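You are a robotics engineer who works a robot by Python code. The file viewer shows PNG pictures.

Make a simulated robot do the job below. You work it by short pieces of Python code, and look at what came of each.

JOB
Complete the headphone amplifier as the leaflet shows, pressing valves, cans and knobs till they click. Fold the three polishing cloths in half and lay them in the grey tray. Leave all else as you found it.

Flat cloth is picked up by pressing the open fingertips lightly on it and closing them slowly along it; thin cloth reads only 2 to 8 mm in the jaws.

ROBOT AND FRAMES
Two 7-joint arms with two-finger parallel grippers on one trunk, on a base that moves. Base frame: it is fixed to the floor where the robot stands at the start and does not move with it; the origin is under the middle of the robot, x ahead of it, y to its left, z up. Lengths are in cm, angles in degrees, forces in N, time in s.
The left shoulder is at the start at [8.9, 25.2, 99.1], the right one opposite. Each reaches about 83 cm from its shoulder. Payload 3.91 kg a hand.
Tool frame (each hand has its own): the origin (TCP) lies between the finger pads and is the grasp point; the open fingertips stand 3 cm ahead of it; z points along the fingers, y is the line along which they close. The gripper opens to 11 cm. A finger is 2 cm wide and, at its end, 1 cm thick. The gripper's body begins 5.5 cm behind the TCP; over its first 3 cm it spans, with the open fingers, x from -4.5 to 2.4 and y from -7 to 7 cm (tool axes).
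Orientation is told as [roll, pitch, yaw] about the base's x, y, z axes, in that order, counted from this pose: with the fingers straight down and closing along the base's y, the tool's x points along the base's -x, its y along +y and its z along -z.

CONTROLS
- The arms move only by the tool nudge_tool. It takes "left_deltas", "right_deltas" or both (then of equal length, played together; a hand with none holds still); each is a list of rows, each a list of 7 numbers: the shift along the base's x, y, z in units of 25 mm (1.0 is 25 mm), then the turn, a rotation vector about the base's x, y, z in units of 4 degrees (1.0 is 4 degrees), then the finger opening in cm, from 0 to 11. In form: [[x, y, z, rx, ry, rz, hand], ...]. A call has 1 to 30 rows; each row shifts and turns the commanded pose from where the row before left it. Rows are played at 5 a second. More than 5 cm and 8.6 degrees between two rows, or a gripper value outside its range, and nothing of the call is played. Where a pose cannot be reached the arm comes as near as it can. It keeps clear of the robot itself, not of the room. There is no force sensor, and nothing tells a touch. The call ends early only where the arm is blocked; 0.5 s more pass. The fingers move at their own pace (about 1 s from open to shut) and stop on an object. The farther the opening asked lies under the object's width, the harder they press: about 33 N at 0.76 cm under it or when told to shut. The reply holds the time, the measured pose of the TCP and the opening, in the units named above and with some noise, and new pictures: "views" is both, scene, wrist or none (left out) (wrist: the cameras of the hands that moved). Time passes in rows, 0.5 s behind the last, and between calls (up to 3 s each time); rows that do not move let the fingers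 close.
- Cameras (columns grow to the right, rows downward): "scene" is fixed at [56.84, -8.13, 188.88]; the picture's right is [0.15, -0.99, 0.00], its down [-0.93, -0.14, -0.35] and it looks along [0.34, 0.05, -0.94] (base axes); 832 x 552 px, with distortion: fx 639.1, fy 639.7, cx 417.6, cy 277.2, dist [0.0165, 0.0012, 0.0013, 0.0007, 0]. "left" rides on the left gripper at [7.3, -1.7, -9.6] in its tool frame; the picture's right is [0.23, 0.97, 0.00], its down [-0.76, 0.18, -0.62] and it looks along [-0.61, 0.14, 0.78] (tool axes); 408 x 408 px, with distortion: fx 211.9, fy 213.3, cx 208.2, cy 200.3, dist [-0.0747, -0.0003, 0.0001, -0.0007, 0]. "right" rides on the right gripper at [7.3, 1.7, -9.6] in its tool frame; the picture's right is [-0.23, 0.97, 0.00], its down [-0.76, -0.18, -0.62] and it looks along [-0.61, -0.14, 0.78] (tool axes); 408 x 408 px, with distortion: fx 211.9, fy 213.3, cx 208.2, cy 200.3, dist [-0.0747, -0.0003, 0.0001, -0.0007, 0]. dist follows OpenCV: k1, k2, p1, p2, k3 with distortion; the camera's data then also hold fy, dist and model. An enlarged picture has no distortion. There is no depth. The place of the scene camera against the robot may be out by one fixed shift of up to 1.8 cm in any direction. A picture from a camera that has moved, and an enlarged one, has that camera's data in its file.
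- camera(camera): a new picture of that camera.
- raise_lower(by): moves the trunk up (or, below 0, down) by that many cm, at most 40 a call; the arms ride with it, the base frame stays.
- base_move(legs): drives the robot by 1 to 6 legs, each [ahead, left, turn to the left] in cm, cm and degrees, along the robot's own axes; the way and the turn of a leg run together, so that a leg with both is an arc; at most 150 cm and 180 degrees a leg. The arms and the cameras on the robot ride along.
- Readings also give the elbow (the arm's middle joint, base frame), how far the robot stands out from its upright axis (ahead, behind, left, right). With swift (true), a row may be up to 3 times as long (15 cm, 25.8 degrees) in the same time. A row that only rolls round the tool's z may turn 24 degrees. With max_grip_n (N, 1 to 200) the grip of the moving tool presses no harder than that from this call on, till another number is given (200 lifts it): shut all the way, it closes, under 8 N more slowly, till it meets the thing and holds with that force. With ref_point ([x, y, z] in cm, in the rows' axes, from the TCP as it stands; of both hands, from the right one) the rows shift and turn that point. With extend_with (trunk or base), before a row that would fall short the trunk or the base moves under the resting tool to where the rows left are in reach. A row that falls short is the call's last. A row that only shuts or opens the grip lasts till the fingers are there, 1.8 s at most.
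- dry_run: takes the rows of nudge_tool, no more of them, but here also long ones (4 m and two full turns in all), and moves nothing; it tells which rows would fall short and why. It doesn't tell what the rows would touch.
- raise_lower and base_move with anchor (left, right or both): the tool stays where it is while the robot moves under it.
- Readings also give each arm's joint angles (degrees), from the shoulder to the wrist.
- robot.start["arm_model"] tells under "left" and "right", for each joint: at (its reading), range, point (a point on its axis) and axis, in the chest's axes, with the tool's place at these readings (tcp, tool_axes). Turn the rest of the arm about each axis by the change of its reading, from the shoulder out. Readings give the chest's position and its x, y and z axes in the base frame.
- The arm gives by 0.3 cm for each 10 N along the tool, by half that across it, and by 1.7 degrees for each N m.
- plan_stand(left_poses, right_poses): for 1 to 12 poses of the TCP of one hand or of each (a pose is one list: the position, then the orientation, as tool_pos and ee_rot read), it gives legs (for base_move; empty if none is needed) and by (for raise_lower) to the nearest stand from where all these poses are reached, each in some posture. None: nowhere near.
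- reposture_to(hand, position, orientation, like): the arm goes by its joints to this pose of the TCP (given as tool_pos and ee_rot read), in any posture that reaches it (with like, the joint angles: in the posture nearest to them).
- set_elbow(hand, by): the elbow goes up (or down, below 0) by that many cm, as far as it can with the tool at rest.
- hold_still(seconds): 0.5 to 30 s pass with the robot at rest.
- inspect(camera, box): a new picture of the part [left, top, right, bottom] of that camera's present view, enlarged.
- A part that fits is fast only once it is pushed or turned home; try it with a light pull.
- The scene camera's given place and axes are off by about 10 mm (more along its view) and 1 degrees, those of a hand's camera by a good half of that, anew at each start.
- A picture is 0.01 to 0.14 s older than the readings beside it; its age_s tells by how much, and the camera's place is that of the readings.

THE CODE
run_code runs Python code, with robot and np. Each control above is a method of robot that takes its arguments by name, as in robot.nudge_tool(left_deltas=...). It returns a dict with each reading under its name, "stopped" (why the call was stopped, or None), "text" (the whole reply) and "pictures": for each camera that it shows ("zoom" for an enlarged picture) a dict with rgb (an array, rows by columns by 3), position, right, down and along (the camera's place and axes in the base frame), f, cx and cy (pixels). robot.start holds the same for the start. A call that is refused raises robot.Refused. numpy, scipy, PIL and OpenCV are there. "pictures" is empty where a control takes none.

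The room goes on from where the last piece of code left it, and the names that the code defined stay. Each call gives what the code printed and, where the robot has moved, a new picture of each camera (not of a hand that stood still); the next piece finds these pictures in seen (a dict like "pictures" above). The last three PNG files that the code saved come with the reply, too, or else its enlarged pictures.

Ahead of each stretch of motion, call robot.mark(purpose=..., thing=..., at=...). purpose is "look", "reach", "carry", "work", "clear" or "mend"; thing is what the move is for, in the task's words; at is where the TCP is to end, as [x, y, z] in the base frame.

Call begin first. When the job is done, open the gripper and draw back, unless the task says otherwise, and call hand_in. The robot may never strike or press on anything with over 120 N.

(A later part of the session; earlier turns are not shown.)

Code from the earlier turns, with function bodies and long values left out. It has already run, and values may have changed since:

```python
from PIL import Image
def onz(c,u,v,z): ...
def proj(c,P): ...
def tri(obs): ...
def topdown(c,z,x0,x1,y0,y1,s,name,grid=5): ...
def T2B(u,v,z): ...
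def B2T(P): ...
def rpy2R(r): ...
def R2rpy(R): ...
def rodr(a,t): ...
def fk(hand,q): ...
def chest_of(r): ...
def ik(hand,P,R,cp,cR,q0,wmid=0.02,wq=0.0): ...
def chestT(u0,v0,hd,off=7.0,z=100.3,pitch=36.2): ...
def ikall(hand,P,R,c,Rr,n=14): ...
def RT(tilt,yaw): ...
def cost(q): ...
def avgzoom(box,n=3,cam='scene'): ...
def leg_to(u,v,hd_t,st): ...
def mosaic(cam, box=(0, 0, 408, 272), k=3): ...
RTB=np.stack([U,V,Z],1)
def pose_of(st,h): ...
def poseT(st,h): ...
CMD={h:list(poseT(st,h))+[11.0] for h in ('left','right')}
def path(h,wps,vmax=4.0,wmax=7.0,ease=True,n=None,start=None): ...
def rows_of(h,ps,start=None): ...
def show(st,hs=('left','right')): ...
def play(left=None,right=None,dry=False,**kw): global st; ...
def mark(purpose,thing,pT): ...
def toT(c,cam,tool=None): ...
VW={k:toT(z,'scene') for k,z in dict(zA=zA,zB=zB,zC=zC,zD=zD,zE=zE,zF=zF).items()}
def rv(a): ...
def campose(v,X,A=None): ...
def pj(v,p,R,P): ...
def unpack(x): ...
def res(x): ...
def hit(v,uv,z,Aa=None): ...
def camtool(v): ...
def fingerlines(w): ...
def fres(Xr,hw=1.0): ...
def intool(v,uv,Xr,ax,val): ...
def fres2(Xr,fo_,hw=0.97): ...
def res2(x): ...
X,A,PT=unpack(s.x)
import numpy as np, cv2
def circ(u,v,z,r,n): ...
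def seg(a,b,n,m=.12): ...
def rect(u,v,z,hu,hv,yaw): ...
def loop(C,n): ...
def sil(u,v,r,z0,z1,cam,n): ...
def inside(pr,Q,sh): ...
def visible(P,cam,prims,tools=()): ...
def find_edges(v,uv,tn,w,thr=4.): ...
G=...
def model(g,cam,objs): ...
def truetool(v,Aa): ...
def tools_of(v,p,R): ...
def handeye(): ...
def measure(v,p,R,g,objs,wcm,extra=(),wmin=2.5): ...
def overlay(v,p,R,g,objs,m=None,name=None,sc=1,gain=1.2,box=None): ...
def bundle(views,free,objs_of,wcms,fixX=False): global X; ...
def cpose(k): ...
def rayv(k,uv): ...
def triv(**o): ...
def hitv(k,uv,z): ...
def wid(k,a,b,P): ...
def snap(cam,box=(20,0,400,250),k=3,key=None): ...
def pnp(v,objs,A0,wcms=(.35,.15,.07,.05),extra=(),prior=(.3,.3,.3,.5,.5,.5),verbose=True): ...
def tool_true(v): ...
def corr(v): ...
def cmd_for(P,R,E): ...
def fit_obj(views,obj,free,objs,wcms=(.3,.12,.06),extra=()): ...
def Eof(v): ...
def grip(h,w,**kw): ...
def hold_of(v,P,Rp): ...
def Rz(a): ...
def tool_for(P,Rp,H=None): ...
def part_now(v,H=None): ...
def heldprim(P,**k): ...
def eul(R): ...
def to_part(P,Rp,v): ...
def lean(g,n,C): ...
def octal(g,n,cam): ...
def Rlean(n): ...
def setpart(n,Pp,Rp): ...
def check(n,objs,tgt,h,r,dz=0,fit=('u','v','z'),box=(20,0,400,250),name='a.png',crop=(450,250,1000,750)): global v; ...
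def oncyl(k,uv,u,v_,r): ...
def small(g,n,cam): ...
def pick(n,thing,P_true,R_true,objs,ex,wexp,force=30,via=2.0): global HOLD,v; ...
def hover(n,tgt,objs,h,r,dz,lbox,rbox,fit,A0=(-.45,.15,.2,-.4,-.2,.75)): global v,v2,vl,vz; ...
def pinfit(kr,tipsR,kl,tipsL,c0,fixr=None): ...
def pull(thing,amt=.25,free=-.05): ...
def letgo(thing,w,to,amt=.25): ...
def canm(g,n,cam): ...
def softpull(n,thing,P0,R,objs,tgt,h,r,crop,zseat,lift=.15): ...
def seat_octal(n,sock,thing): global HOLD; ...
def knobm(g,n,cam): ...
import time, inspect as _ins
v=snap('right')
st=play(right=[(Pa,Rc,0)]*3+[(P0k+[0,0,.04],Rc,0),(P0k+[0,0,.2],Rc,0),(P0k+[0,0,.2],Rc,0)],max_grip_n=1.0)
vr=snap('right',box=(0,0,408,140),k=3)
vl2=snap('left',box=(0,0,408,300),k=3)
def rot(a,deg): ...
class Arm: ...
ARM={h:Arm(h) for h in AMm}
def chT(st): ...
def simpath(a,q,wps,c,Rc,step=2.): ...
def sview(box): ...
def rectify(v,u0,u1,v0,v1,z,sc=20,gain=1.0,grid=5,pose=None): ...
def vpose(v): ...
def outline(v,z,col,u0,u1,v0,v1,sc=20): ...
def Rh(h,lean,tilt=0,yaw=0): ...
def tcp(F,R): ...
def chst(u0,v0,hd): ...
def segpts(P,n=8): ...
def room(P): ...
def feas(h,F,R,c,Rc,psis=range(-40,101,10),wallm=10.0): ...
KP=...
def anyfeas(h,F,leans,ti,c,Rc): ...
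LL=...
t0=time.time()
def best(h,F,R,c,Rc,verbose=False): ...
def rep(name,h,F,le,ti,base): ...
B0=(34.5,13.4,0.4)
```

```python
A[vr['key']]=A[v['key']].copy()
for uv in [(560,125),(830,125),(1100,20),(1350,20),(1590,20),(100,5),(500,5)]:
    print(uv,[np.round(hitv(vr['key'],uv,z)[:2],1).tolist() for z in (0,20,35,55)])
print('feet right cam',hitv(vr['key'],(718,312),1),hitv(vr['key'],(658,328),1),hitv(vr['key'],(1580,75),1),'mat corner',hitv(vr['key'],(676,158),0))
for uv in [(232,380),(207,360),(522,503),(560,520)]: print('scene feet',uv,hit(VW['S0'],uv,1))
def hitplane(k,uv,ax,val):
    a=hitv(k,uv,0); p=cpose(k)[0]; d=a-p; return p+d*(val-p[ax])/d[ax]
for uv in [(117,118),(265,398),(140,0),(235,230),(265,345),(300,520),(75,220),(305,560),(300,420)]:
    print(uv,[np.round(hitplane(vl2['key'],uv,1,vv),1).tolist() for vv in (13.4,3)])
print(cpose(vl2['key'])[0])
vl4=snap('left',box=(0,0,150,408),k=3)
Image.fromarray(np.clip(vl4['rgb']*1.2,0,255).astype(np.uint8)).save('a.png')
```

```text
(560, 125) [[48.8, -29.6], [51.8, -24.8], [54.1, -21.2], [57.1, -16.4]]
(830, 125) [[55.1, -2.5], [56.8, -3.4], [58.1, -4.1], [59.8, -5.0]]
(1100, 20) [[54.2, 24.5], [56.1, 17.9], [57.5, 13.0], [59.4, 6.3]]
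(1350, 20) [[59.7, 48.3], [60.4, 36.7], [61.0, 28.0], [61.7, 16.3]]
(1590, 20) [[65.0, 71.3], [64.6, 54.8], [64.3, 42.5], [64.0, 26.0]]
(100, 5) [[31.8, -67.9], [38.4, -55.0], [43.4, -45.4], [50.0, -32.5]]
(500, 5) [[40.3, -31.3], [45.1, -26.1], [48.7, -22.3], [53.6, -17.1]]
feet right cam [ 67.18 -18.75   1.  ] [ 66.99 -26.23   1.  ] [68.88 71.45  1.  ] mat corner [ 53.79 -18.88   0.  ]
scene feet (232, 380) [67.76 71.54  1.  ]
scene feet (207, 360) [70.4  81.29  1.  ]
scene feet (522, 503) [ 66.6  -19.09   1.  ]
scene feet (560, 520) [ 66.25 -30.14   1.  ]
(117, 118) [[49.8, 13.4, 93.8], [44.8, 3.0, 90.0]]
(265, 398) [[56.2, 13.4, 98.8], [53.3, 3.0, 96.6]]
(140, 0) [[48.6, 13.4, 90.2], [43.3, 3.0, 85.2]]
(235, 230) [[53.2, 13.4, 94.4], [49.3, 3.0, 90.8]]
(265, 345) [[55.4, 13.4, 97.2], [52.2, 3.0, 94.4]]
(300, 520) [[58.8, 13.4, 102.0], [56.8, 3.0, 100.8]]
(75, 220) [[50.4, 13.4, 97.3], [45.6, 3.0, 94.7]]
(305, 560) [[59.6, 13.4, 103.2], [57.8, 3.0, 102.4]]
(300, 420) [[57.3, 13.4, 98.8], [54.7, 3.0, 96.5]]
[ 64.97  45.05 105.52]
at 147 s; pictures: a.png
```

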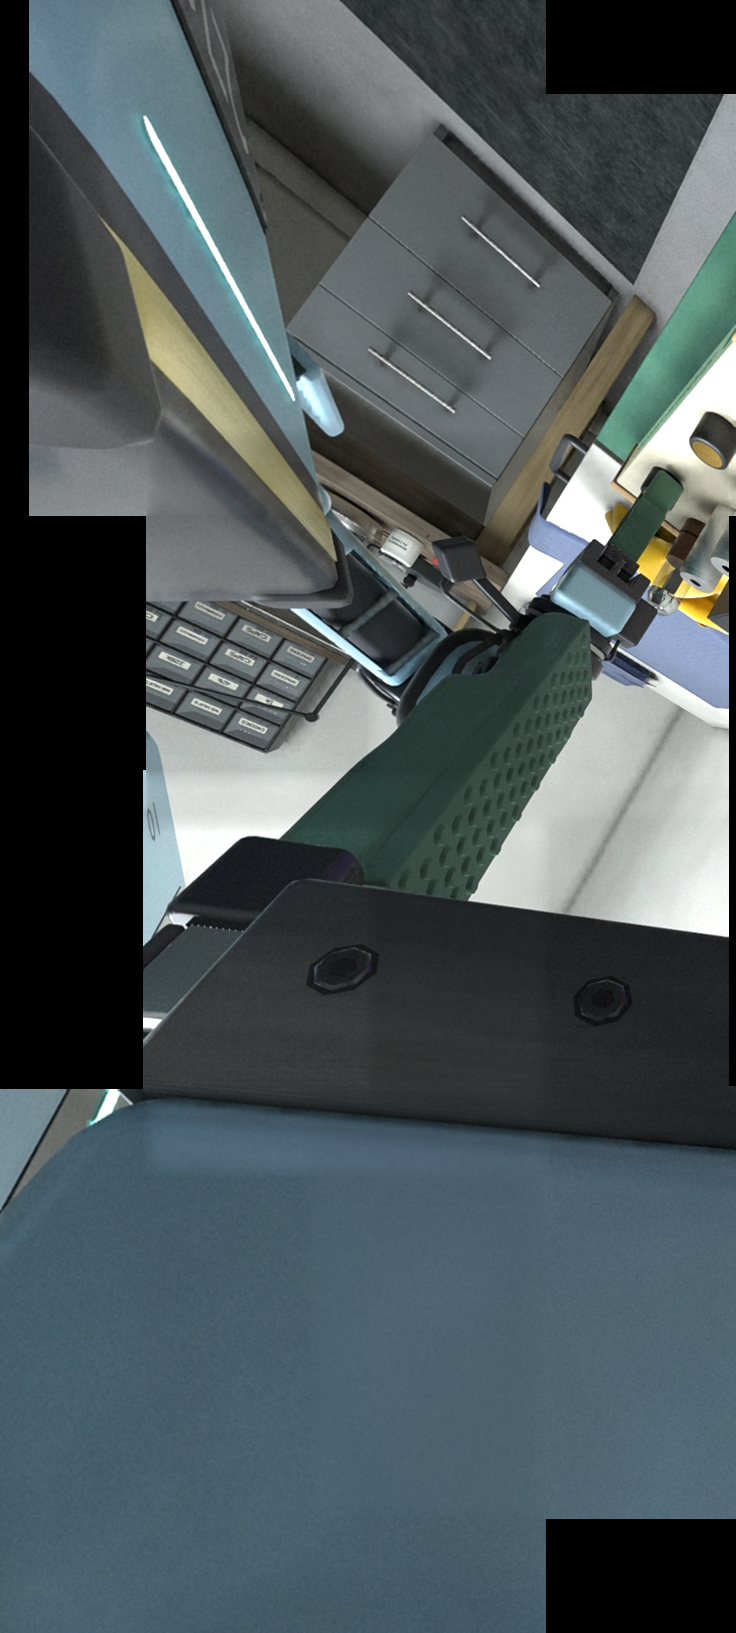

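```python
c_,R_=chT(st); aL,aR=ARM['left'],ARM['right']
qL=np.array(st['left_joint angles']); qR=np.array(st['right_joint angles'])
def repq(a,Q,c,Rc,every=3,name=''):
    print(name,a.h)
    for i in list(range(0,len(Q)-1,every))+[len(Q)-1]:
        q=Q[i]; p,R,P=a.world(q,c,Rc)
        print('  tcp',np.round(p,0),'q',np.round(q).astype(int),'m %.0f'%a.marg(q).min(),'psi %.0f'%a.psi(q,c,Rc),'el',np.round(P[3],0),'room',np.round(room(P),1))
RL=Rh('left',2); RR=Rh('right',10)
FL=np.array([79.88,43.0,78.45]); FR=np.array([79.12,23.6,78.45])
hl=tcp(FL+[0,0,4],RL)
repq(aL,simpath(aL,qL,[(hl,RL)],c_,R_),c_,R_,name='rows')
for ps in (10,18):
    qt=[q for q in aL.sols(tcp(FL+[0,0,9],RL),RL,c_,R_,ps) if q[5]>0 and q[0]>60][0]
    repq(aL,[qL+(qt-qL)*t for t in np.linspace(0,1,11)],c_,R_,every=1,name='joint %d'%ps)
p0,R0c,_=CMD['right']
wR=[(p0+[0,0,5],R0c),(np.array([70.5,-4,95.5]),RT(2,-15)),(np.array([72,6,96.5]),RT(0,-45)),(np.array([76,17,93]),Rh('right',8,0,12)),(tcp(FR+[0,0,4],RR),RR),(tcp(FR,RR),RR),(tcp(FR+[2,0,15],Rh('right',10,10)),Rh('right',10,10)),(tcp((105,23.6,93.5),Rh('right',10,42)),Rh('right',10,42)),(tcp((111,23.6,89.5),Rh('right',10,45)),Rh('right',10,45)),(tcp((100,23.6,80.3),Rh('right',10,30)),Rh('right',10,30))]
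repq(aR,simpath(aR,qR,wR,c_,R_),c_,R_,every=4)
```

```text
rows left
  tcp [ 71.  35. 103.] q [ 102   71  -24  131  -54   79 -164] m 8 psi -31 el [55. 69. 97.] room [ 9.1 23.9 41.4]
  tcp [ 72.  36. 101.] q [ 102   75  -27  134  -60   77 -151] m 10 psi -27 el [54. 70. 97.] room [ 8.4 26.5 41.4]
  tcp [ 73.  37. 100.] q [ 103   76  -30  137  -66   77 -136] m 7 psi -24 el [53. 70. 98.] room [ 8.1 26.3 41.4]
  tcp [74. 38. 98.] q [ 105   76  -34  138  -73   79 -119] m 6 psi -22 el [53. 70. 98.] room [ 8.2 25.9 41.4]
  tcp [75. 38. 96.] q [ 106   74  -37  139  -79   84 -104] m 5 psi -21 el [54. 70. 97.] room [ 8.7 23.3 40.5]
  tcp [76. 39. 94.] q [107  71 -41 138 -84  90 -89] m 6 psi -20 el [56. 69. 97.] room [ 9.3 22.7 38.9]
  tcp [77. 40. 92.] q [108  68 -45 137 -88  96 -75] m 7 psi -20 el [58. 68. 97.] room [10.1 20.1 37.3]
  tcp [77. 41. 90.] q [109  65 -49 134 -90 102 -62] m 10 psi -19 el [59. 68. 96.] room [10.9 17.7 35.9]
  tcp [78. 42. 89.] q [108  62 -52 129 -92 106 -50] m 9 psi -18 el [61. 67. 95.] room [11.8 17.  34.9]
  tcp [79. 42. 87.] q [108  60 -55 124 -92 109 -39] m 6 psi -18 el [62. 66. 95.] room [12.6 16.4 34.2]
  tcp [80. 43. 85.] q [107  58 -57 120 -91 111 -32] m 4 psi -18 el [62. 65. 94.] room [13.1 15.9 34. ]
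joint 10 left
  tcp [ 71.  35. 104.] q [ 103   69  -24  130  -53   81 -168] m 4 psi -33 el [56. 69. 96.] room [ 9.5 20.9 41.4]
  tcp [ 72.  34. 103.] q [ 109   68  -33  129  -55   82 -155] m 15 psi -29 el [57. 69. 97.] room [ 9.8 21.6 41.4]
  tcp [ 73.  34. 101.] q [ 115   67  -42  128  -57   83 -141] m 16 psi -25 el [58. 68. 98.] room [10.2 19.9 41.4]
  tcp [ 74.  34. 100.] q [ 120   66  -50  127  -59   84 -128] m 17 psi -21 el [59. 68. 99.] room [10.6 21.  41. ]
  tcp [75. 34. 98.] q [ 126   65  -59  125  -61   85 -115] m 19 psi -17 el [ 60.  68. 101.] room [11.  22.2 39.7]
  tcp [76. 35. 96.] q [ 132   64  -68  124  -63   86 -102] m 20 psi -13 el [ 60.  67. 102.] room [11.4 23.5 38.4]
  tcp [77. 35. 95.] q [138  63 -77 123 -65  87 -88] m 21 psi -8 el [ 60.  67. 103.] room [11.7 24.9 37.4]
  tcp [78. 37. 94.] q [144  62 -86 122 -67  88 -75] m 22 psi -4 el [ 60.  66. 105.] room [12.  25.5 36.5]
  tcp [79. 38. 92.] q [150  61 -95 120 -69  89 -62] m 20 psi 1 el [ 60.  66. 106.] room [12.3 27.8 35.9]
  tcp [79. 40. 91.] q [ 155   60 -104  119  -71   89  -49] m 15 psi 5 el [ 60.  66. 108.] room [12.6 29.3 35.7]
  tcp [80. 43. 90.] q [ 161   59 -113  118  -73   90  -35] m 9 psi 10 el [ 60.  66. 109.] room [12.9 30.8 35.9]
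joint 18 left
  tcp [ 71.  35. 104.] q [ 103   69  -24  130  -53   81 -168] m 4 psi -33 el [56. 69. 96.] room [ 9.5 20.9 41.4]
  tcp [ 72.  34. 103.] q [ 110   68  -34  129  -54   81 -155] m 15 psi -29 el [58. 69. 97.] room [ 9.9 21.7 41.4]
  tcp [ 73.  33. 101.] q [ 117   66  -44  128  -56   81 -142] m 16 psi -24 el [59. 68. 99.] room [10.4 20.3 41.4]
  tcp [ 74.  33. 100.] q [ 124   65  -55  127  -57   82 -129] m 17 psi -19 el [ 60.  68. 100.] room [10.9 21.7 40.1]
  tcp [75. 33. 98.] q [ 131   64  -65  125  -59   82 -116] m 19 psi -14 el [ 60.  67. 102.] room [11.4 23.3 38.5]
  tcp [76. 33. 96.] q [ 137   63  -75  124  -61   82 -103] m 20 psi -9 el [ 61.  67. 103.] room [11.9 24.3 37.1]
  tcp [77. 34. 95.] q [144  61 -85 123 -62  83 -90] m 21 psi -4 el [ 61.  66. 105.] room [12.4 25.9 35.9]
  tcp [78. 35. 93.] q [151  60 -96 122 -64  83 -77] m 19 psi 2 el [ 61.  66. 107.] room [12.8 27.4 35.1]
  tcp [79. 37. 92.] q [ 158   59 -106  120  -65   83  -64] m 12 psi 7 el [ 60.  65. 109.] room [13.2 29.1 34.8]
  tcp [79. 40. 91.] q [ 165   57 -116  119  -67   83  -51] m 5 psi 13 el [ 60.  65. 111.] room [13.5 31.7 35.1]
  tcp [80. 43. 90.] q [ 172   56 -127  118  -69   84  -38] m -2 psi 18 el [ 59.  65. 112.] room [13.8 31.1 35.9]
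 right
  tcp [70. -8. 88.] q [146  58 -92 140 -74  91 -97] m 4 psi 3 el [ 63. -39. 106.] room [87.1 26.4 14. ]
  tcp [70. -5. 94.] q [153  50 -88 134 -64  94 -85] m 10 psi 6 el [ 65. -36. 110.] room [83.9 28.4 19.2]
  tcp [71.  0. 96.] q [157  38 -90 127 -61  91 -63] m 13 psi 12 el [ 68. -30. 113.] room [78.1 30.8 20.8]
  tcp [72.  6. 96.] q [159  28 -92 119 -59  87 -44] m 11 psi 18 el [ 70. -25. 115.] room [72.5 30.1 21.1]
  tcp [74. 12. 94.] q [157  19 -96 111 -60  80 -27] m 13 psi 21 el [ 72. -20. 115.] room [67.7 30.  19.6]
  tcp [77. 18. 92.] q [ 154   10 -100  103  -62   72  -13] m 16 psi 24 el [ 73. -15. 114.] room [63.2 29.4 17.5]
  tcp [79. 22. 87.] q [ 150    3 -104   96  -66   66   -5] m 20 psi 26 el [ 74. -11. 112.] room [59.6 27.1 13.5]
  tcp [79. 23. 81.] q [ 146    1 -109   95  -70   61   -2] m 24 psi 27 el [ 75.  -9. 109.] room [58.7 21.8  9.2]
  tcp [80. 23. 89.] q [ 153    2 -104   95  -68   66   -3] m 17 psi 28 el [ 74. -10. 114.] room [58.7 29.  15.7]
  tcp [81. 23. 96.] q [ 160    2 -100   91  -65   72   -5] m 10 psi 30 el [ 72. -10. 117.] room [58.7 31.1 20.6]
  tcp [88. 23. 96.] q [ 159    1 -104   84  -74   68  -10] m 11 psi 32 el [ 72.  -9. 116.] room [58.7 30.6 20. ]
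  tcp [96. 23. 96.] q [ 157   -2 -109   75  -83   62  -15] m 13 psi 34 el [ 73.  -8. 115.] room [58.7 29.8 18.9]
  tcp [103.  23.  96.] q [ 153   -6 -113   63  -91   55  -18] m 17 psi 35 el [ 73.  -6. 113.] room [58.7 28.4 17. ]
  tcp [109.  23.  92.] q [ 143  -12 -115   45  -93   49  -28] m 11 psi 33 el [ 74.  -3. 107.] room [58.7 25.3 12.3]
  tcp [103.  23.  87.] q [ 145   -7 -116   62  -93   51  -17] m 16 psi 33 el [ 75.  -5. 108.] room [58.7 23.4 10.4]
  tcp [99. 23. 83.] q [ 144   -5 -117   71  -92   52  -11] m 18 psi 33 el [ 75.  -6. 108.] room [58.7 20.8  8.3]
at 147 s; pictures: none, as the robot has not moved
```

```python
p0,R0c,_=CMD['right']
mark('clear','knob',np.array([71,1,96.]))
rows=[(p0,R0c,3.6),(p0,R0c,4.4)]+path('right',[(p0+[0,0,5],R0c,5.0),(np.array([70.5,-4.5,95.5]),RT(2,-13),5.0),(np.array([71.3,1,96.3]),RT(1,-30),5.0)],vmax=3.2,start=(p0,R0c,4.4))
st=play(right=rows,max_grip_n=30)
c_,R_=chT(st)
PLh=tcp(FL+[0,0,7],RL)
qt=[q for q in aL.sols(PLh,RL,c_,R_,13) if q[5]>0 and q[0]>60][0]; print(np.round(qt))
mark('reach','purple cloth',PLh)
r=robot.reposture_to(hand='left',position=[float(x) for x in T2B(*PLh)],orientation=[float(x) for x in R2rpy(RTB@RL)],like=[float(x) for x in qt])
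st=r; print(r['text'])
CMD['left']=[PLh,RL,11.0]
show(st)
```

```text
right T [71.23  0.99 96.22] [ -0.1  -1.  -30.3] w 4.98 dcmd [-0.07 -0.01 -0.08] [-0.09  0.05 -0.3 ] q [154.  37. -87. 126. -61.  93. -59.]
t 149.3 stopped None chest [ 41.8   13.16 100.29]
[ 162.   59. -118.  119.  -74.   86.  -35.]
clock: 152.9
left_tool_pos: [87.64, 23.53, 88.41]
left_ee_rot: [0.0, -2.1, 76.7]
left_gripper_width: 10.99
left_joint angles: [157.9, 59.8, -113.2, 118.9, -75.3, 88.6, -34.8]
left_elbow: [73.49, 50.42, 108.21]
right_tool_pos: [69.59, -15.32, 96.18]
right_ee_rot: [0.0, -1.0, -43.4]
right_gripper_width: 4.98
right_joint angles: [153.9, 36.9, -87.4, 126.1, -61.6, 92.7, -59.3]
right_elbow: [60.1, -44.41, 112.49]
trunk travel left (down, up): [-25.0, 26.4]
robot x, y, heading: [36.7, 5.14, -12.8]
stands out: [53.0, 32.0, 60.0, 49.0]
chest position: [43.68, 3.27, 100.37]
chest axes: [[0.7865, -0.1814, -0.5903], [0.2248, 0.9744, 0.0], [0.5752, -0.1327, 0.8072]]
left T [79.95 42.92 88.41] [ 0.  -2.1 89.9] w 10.99 dcmd [ 0.07  0.03 -0.04] [ 0.1 -0.  -0.1] q [ 158.   60. -113.  119.  -75.   89.  -35.]
right T [71.25  0.98 96.18] [  0.   -1.  -30.2] w 4.98 dcmd [-0.05 -0.02 -0.12] [ 0.   0.  -0.2] q [154.  37. -87. 126. -62.  93. -59.]
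t 152.9 stopped None chest [ 41.78  13.16 100.37]
at 153 s; pictures: scene, right, left
```

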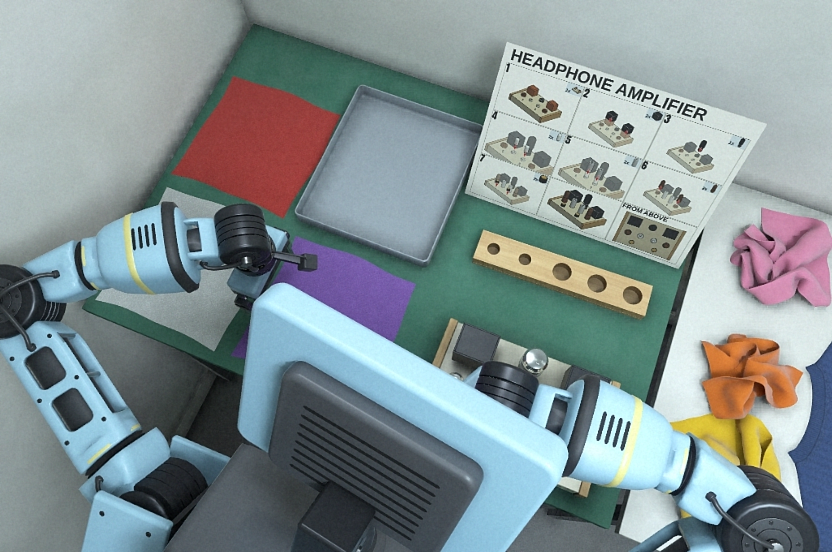

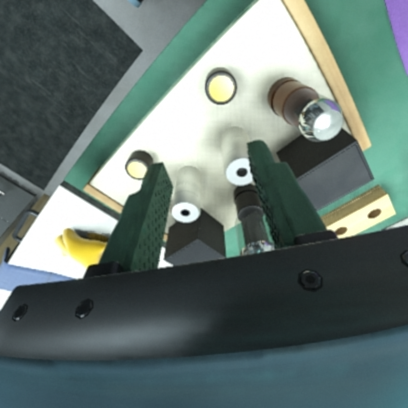

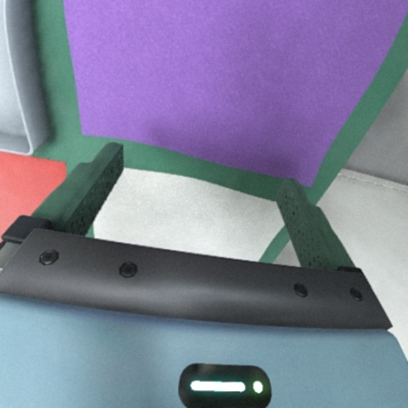

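```python
v=snap('right',box=(40,0,400,270),k=3)
ALLP=['sB1','sB2','sBig','c1','c2','big','K2','K1','bv2','bv1','N1','N2','sv1','sv2']
ALLP=[x for x in ALLP if x not in('sv1','sv2')]
pnp(v,ALLP,(-.33,-.05,.22,-.35,-.3,.78),extra=[])
overlay(v,*cpose(v['key']),G,ALLP,name='a.png',sc=1,gain=1.0)
vl=snap('left',box=(20,0,408,260),k=2)
A[vl['key']]=np.array([.33,-.08,.04,.2,-.28,.13])
Image.fromarray(rectify(vl,62,98,30,54,78.45,sc=30,grid=2)).save('b.png')
print(cpose(vl['key'])[0], tool_true(vl))
```

```text
r139 A [-0.28 -0.02  0.08 -0.5  -0.49  0.74] n 419 med 0.23 inl 0.87 sd [0.07 0.08 0.06 0.35 0.38 0.18] {'K1': 53, 'K2': 72, 'N1': 64, 'N2': 33, 'big': 30, 'bv1': 17, 'c1': 29, 'c2': 24, 'sB1': 20, 'sB1b': 7, 'sBig': 13, 'sBigb': 3}
[81.77 34.96 97.58] (array([80.25, 42.89, 88.48]), array([[ 0.  , -1.  , -0.  ],
       [-1.  , -0.  ,  0.05],
       [-0.05,  0.  , -1.  ]]))
at 153 s; pictures: a.png, b.png
```

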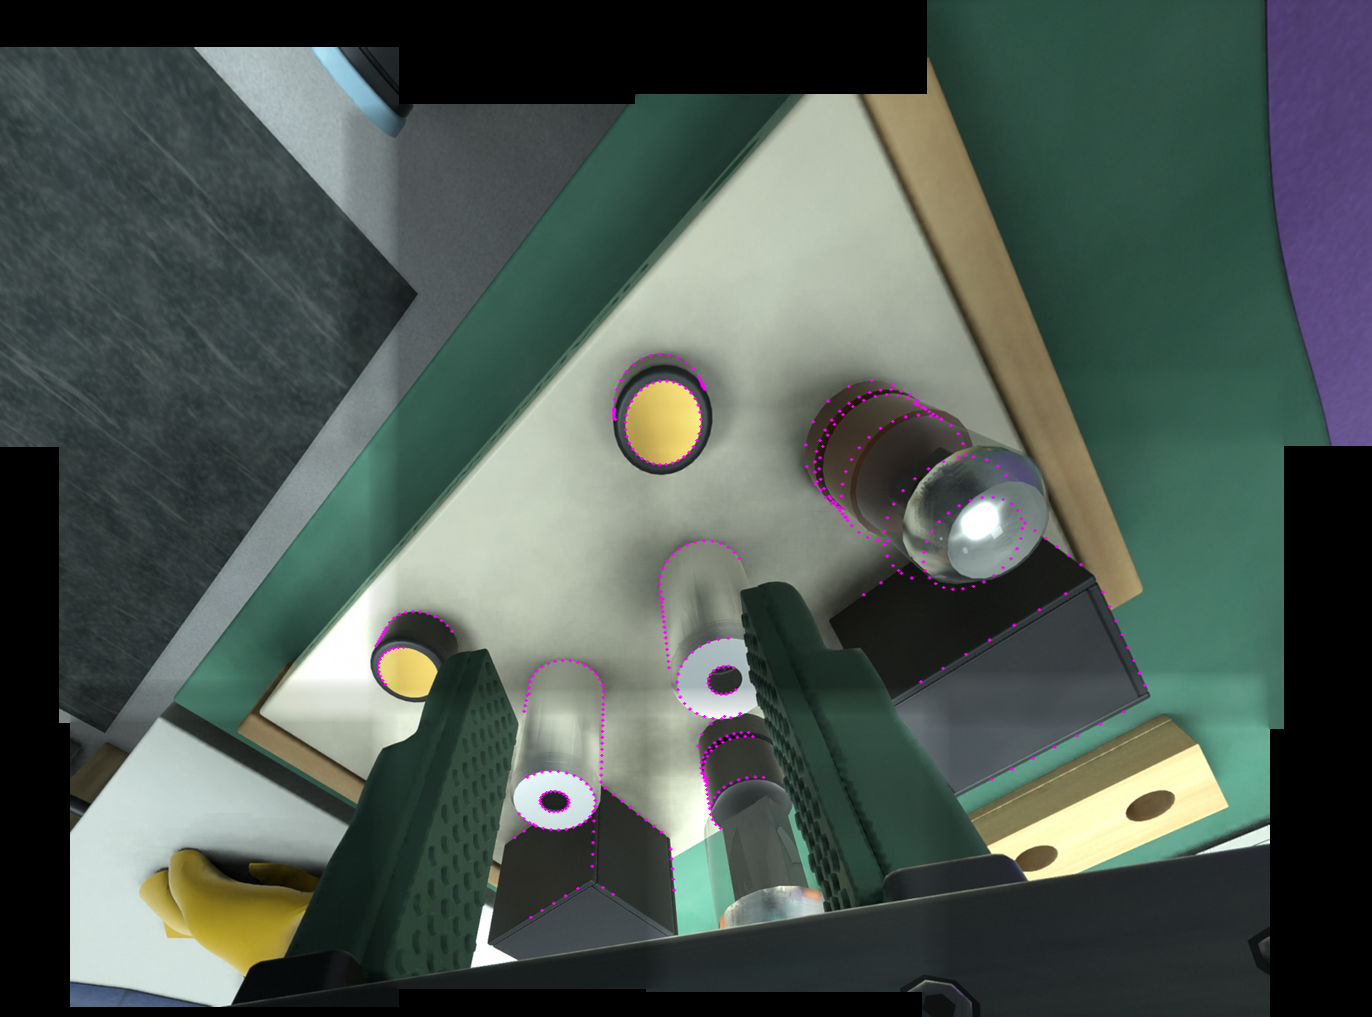

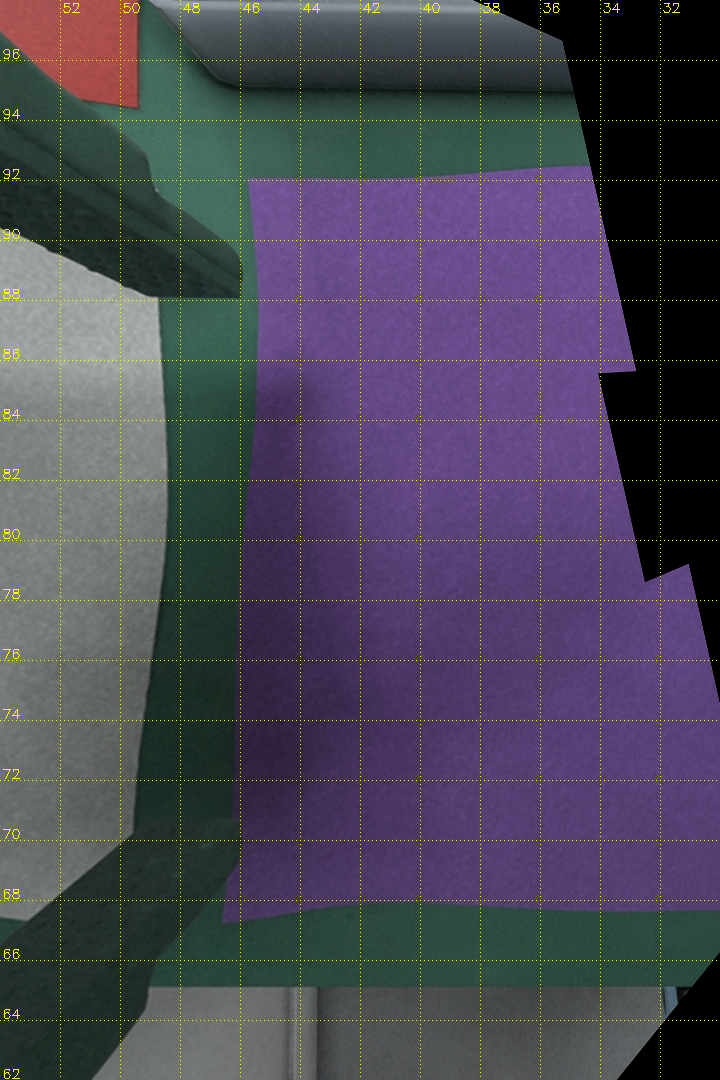

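```python
print('base corner',[np.round(hitv(v['key'],(395,135),z)[:2],1).tolist() for z in (5,15,25)])
EL=(np.array([.3,-.03,.07]),rv([.2,-.28,.13]))
ER=(np.array([-.45,-.35,.2]),rv([-.3,-.35,.8]))
FL=np.array([79.92,43.1,78.45]); FR=np.array([79.12,23.55,78.45])
PLc,RLc=cmd_for(tcp(FL+[0,0,2.5],RL),RL,EL); PRc,RRc=cmd_for(tcp(FR+[0,0,2.5],RR),RR,ER)
rr=path('right',[(np.array([72.5,7,96.3]),RT(0,-50),5),(np.array([76.5,17,92.5]),Rh('right',8,0,10),5),(PRc+[0,-.7,3],RRc,5),(PRc,RRc,5)],vmax=3.2)
rl=path('left',[(PLc,RLc,5)],n=len(rr))
d=play(left=rl,right=rr,dry=True); print(len(rr))
if d['text'].startswith('every'):
    mark('reach','purple cloth',PRc)
    st=play(left=rl,right=rr)
    v=snap('right',box=(0,0,408,260),k=2); vl=snap('left',box=(0,0,408,260),k=2)
    A[vl['key']]=np.array([.33,-.08,.04,.2,-.28,.13]); A[v['key']]=np.array([-.42,-.35,.25,-.35,-.35,.8])
    Image.fromarray(np.hstack([rectify(vl,62,98,34,52,78.45,sc=30,grid=2),rectify(v,62,98,8,33,78.45,sc=30,grid=2)])).save('a.png')
    Image.fromarray(v['rgb']).save('b.png')
```

```text
base corner [[44.0, -7.6], [46.2, -6.3], [48.4, -5.0]]
every row is in reach
12
left T [79.6  43.02 83.79] [ 0.3 -1.8 89.9] w 5.02 dcmd [-0.02 -0.   -0.09] [0.   0.02 0.04] q [ 149.   62. -110.  121.  -82.   86.  -33.]
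right T [79.51 23.3  83.64] [ -0.4  10.1 -91. ] w 4.98 dcmd [-0.06 -0.08 -0.06] [-0.2   0.04 -0.13] q [ 142.    2. -101.   93.  -74.   69.   -1.]
t 155.8 stopped None chest [ 41.76  13.16 100.36]
at 156 s; pictures: scene, right, left, a.png, b.png
```

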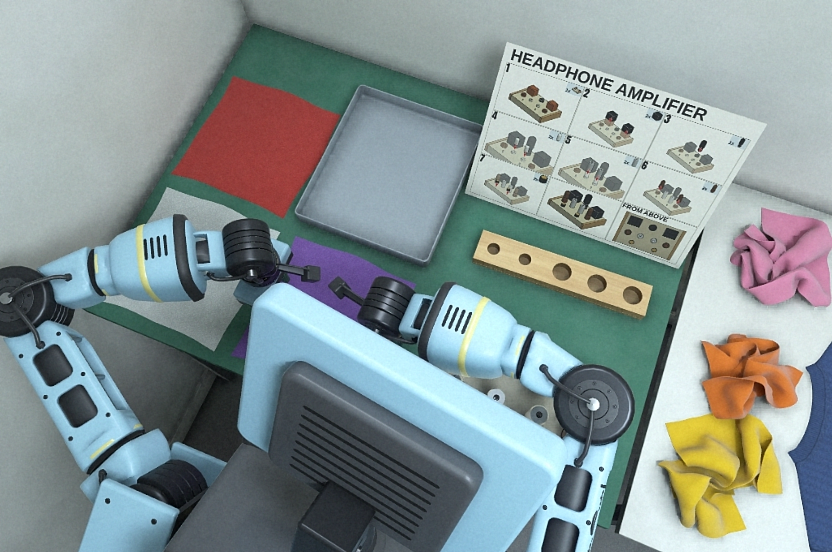

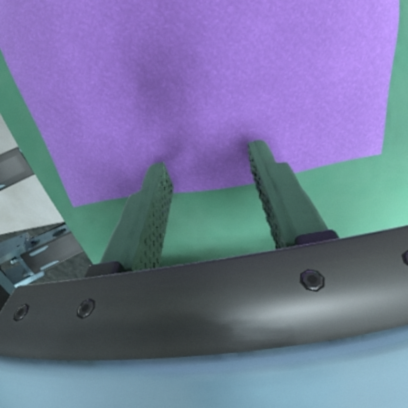

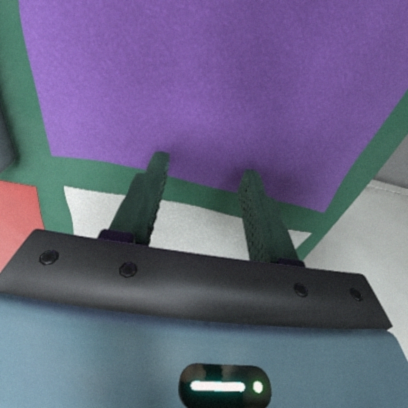

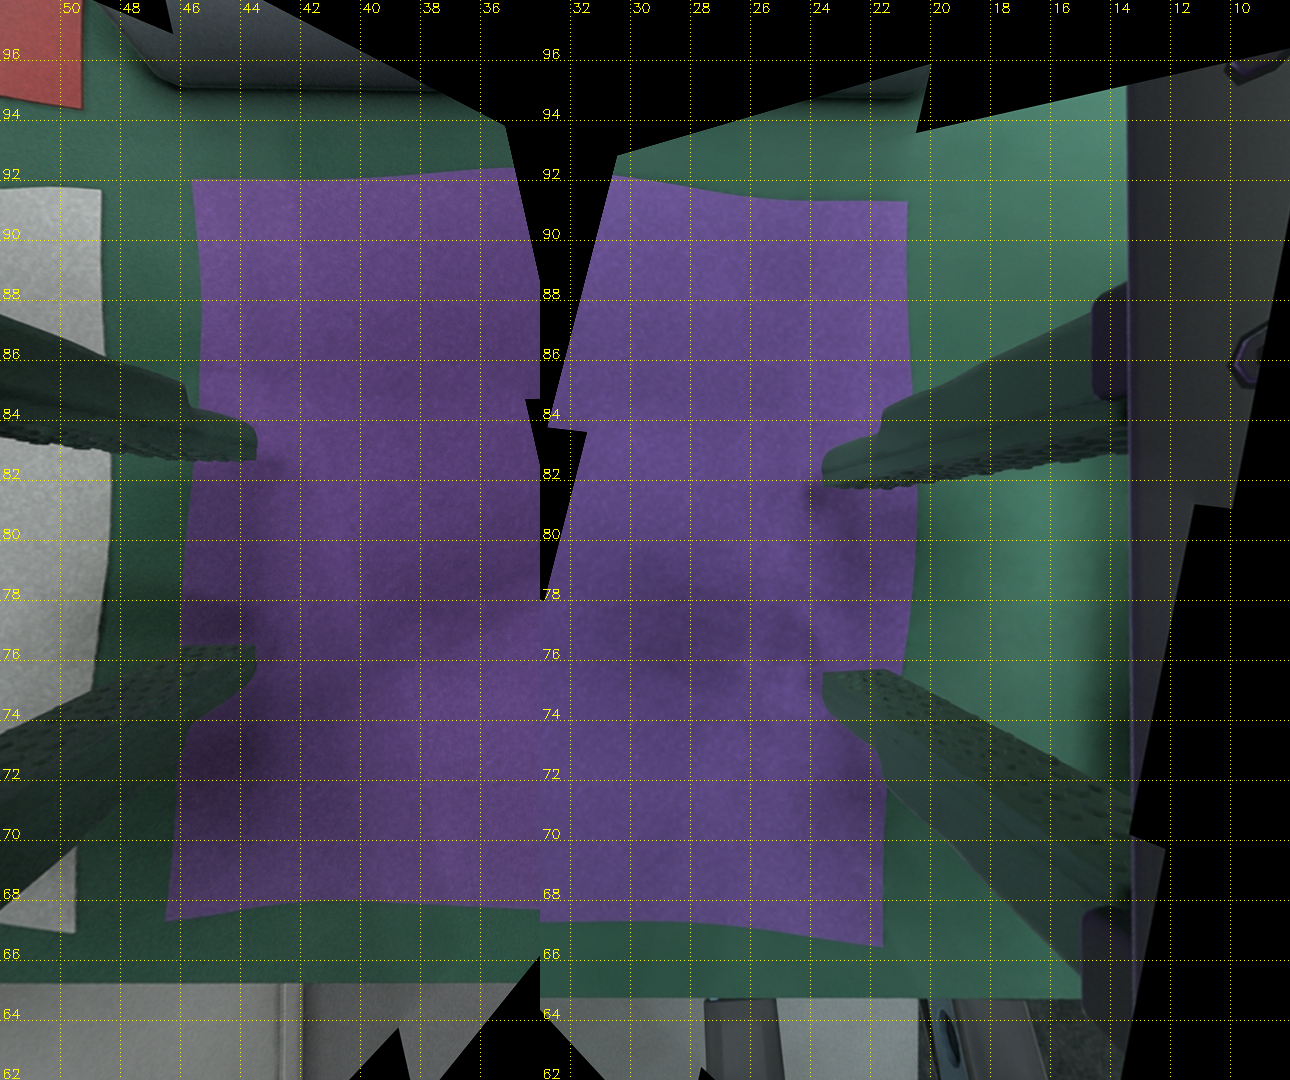

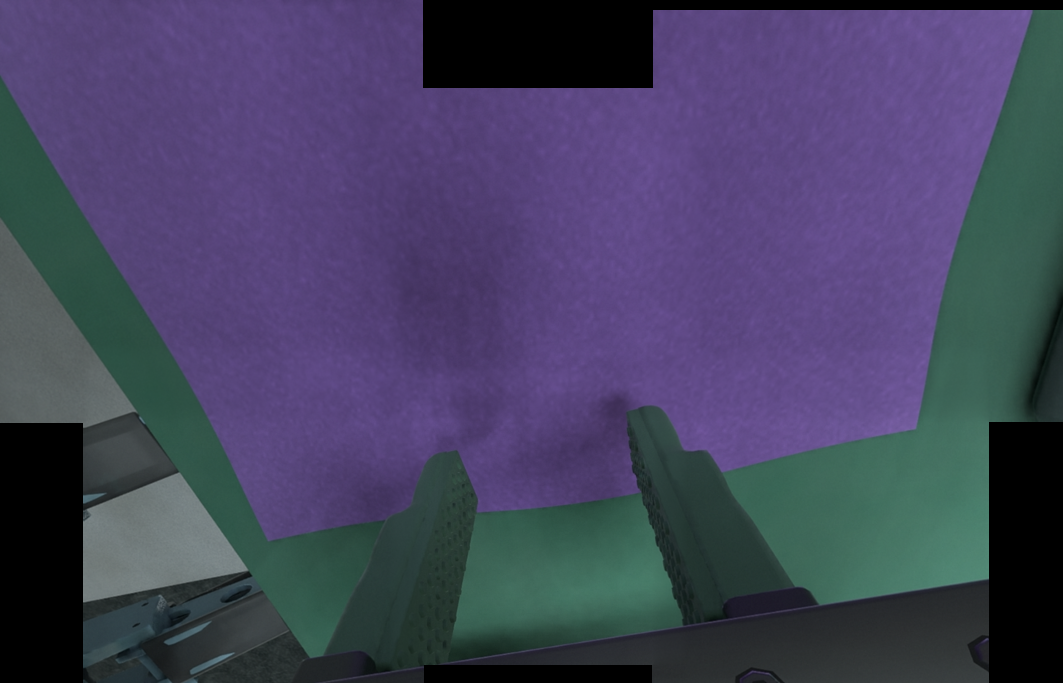

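```python
FR=np.array([79.04,23.55,78.45])
PL1,_=cmd_for(tcp(FL+[0,0,.03-.15],RL),RL,EL); PR1,_=cmd_for(tcp(FR+[0,0,.17-.15],RR),RR,ER)
mark('reach','purple cloth',PR1)
rr=path('right',[(PR1+[0,0,.5],RRc,5)],n=2,ease=False)+[(PR1+[0,0,.2],RRc,5),(PR1,RRc,5)]
rl=path('left',[(PL1+[0,0,.5],RLc,5)],n=2,ease=False)+[(PL1+[0,0,.2],RLc,5),(PL1,RLc,5)]
st=play(left=rl,right=rr)
v=snap('right',box=(120,100,330,230),k=4); vl=snap('left',box=(100,110,310,240),k=4)
Image.fromarray(np.clip(vl['rgb']*1.4,0,255).astype(np.uint8)).save('a.png'); Image.fromarray(np.clip(v['rgb']*1.4,0,255).astype(np.uint8)).save('b.png')
```

```text
left T [79.65 43.06 81.29] [ 0.2 -1.8 89.9] w 5.02 dcmd [0.03 0.03 0.03] [ 0.   -0.08  0.04] q [ 145.   62. -111.  121.  -85.   84.  -33.]
right T [79.49 23.32 81.33] [ -0.2  10.1 -91. ] w 4.98 dcmd [-0.   -0.06  0.11] [-0.2  -0.15 -0.16] q [ 140.    2. -103.   94.  -77.   67.   -0.]
t 157.0 stopped None chest [ 41.74  13.14 100.36]
at 157 s; pictures: scene, right, left, a.png, b.png
```

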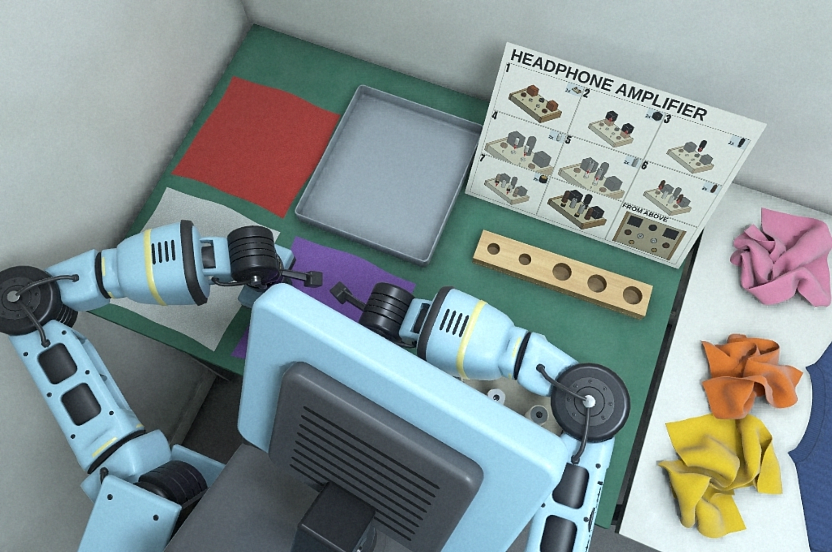

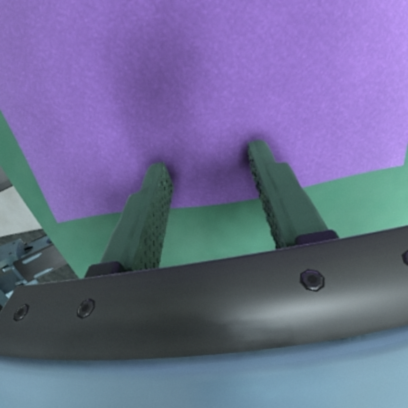

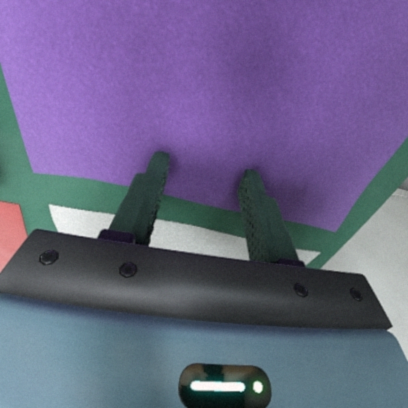

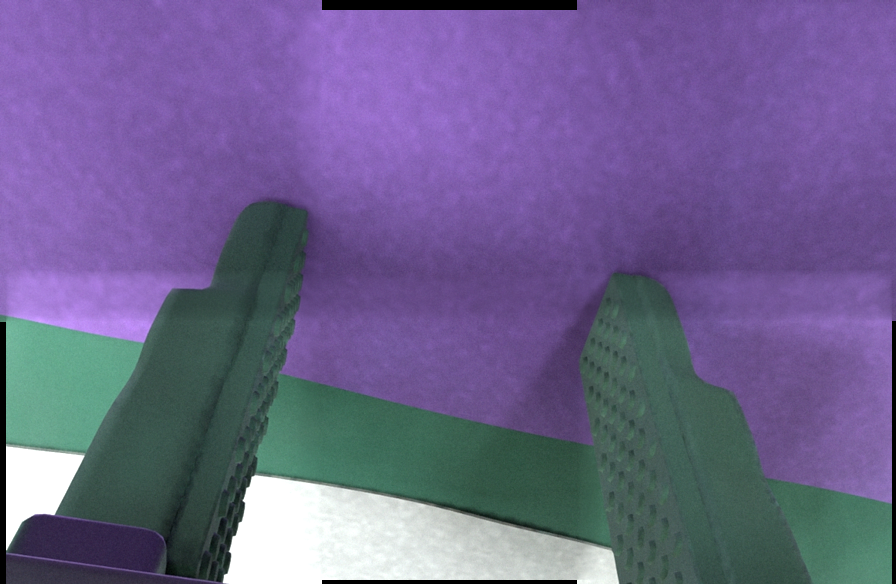

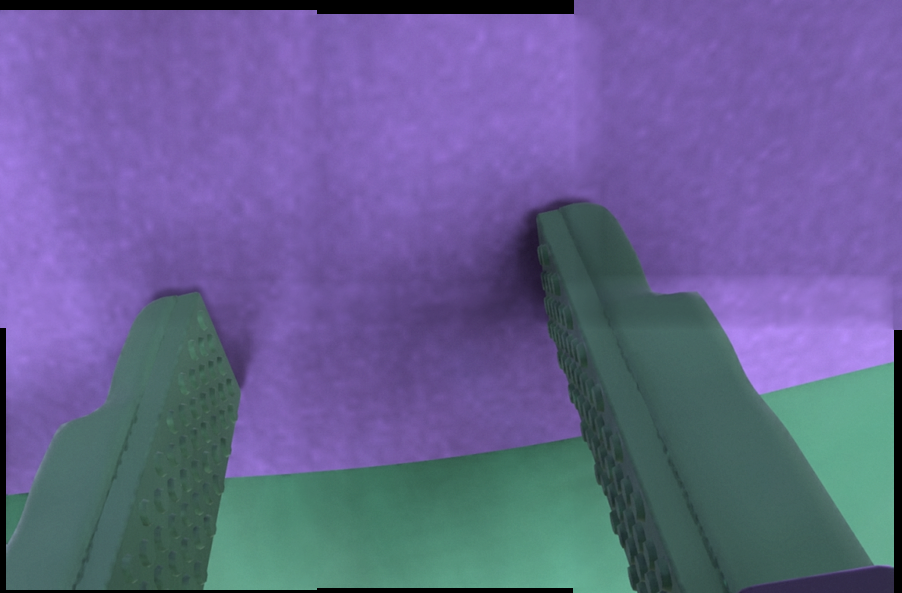

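```python
PL2=PL1+[0,0,-.13]; PR2=PR1+[0,0,-.06]
mark('work','purple cloth, pinch',PR2)
ws=[5,4.6,4.2,3.8,3.4,3.0]
st=play(left=[(PL2,RLc,w) for w in ws],right=[(PR2,RRc,w) for w in ws],max_grip_n=30)
def both(z=78.45,u0=62,u1=98,vL=(34,52),vR=(15,33),sc=30,name='a.png',k=2):
    global v,vl
    v=snap('right',box=(0,0,408,260),k=k); vl=snap('left',box=(0,0,408,260),k=k)
    A[vl['key']]=AL0.copy(); A[v['key']]=AR0.copy()
    Image.fromarray(np.hstack([rectify(vl,u0,u1,*vL,z,sc=sc,grid=2,gain=1.3),rectify(v,u0,u1,*vR,z,sc=sc,grid=2,gain=1.3)])).save(name)
    Image.fromarray(np.clip(vl['rgb']*1.3,0,255).astype(np.uint8)).save('b.png'); Image.fromarray(np.clip(v['rgb']*1.3,0,255).astype(np.uint8)).save('c.png')
AL0=np.array([.33,-.08,.04,.2,-.28,.13]); AR0=np.array([-.42,-.35,.25,-.35,-.35,.8])
both()
```

```text
left T [79.67 43.02 81.28] [-0.1 -1.7 89.9] w 2.9 dcmd [ 0.05 -0.01  0.15] [-0.1  -0.38  0.03] q [ 145.   62. -111.  121.  -85.   84.  -33.]
right T [79.43 23.34 81.32] [  0.2  10.3 -91.1] w 2.9 dcmd [-0.06 -0.03  0.16] [-0.01 -0.55 -0.34] q [ 140.    2. -103.   94.  -77.   66.    0.]
t 158.8 stopped None chest [ 41.74  13.13 100.36]
at 159 s; pictures: scene, right, left, a.png, b.png, c.png
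```

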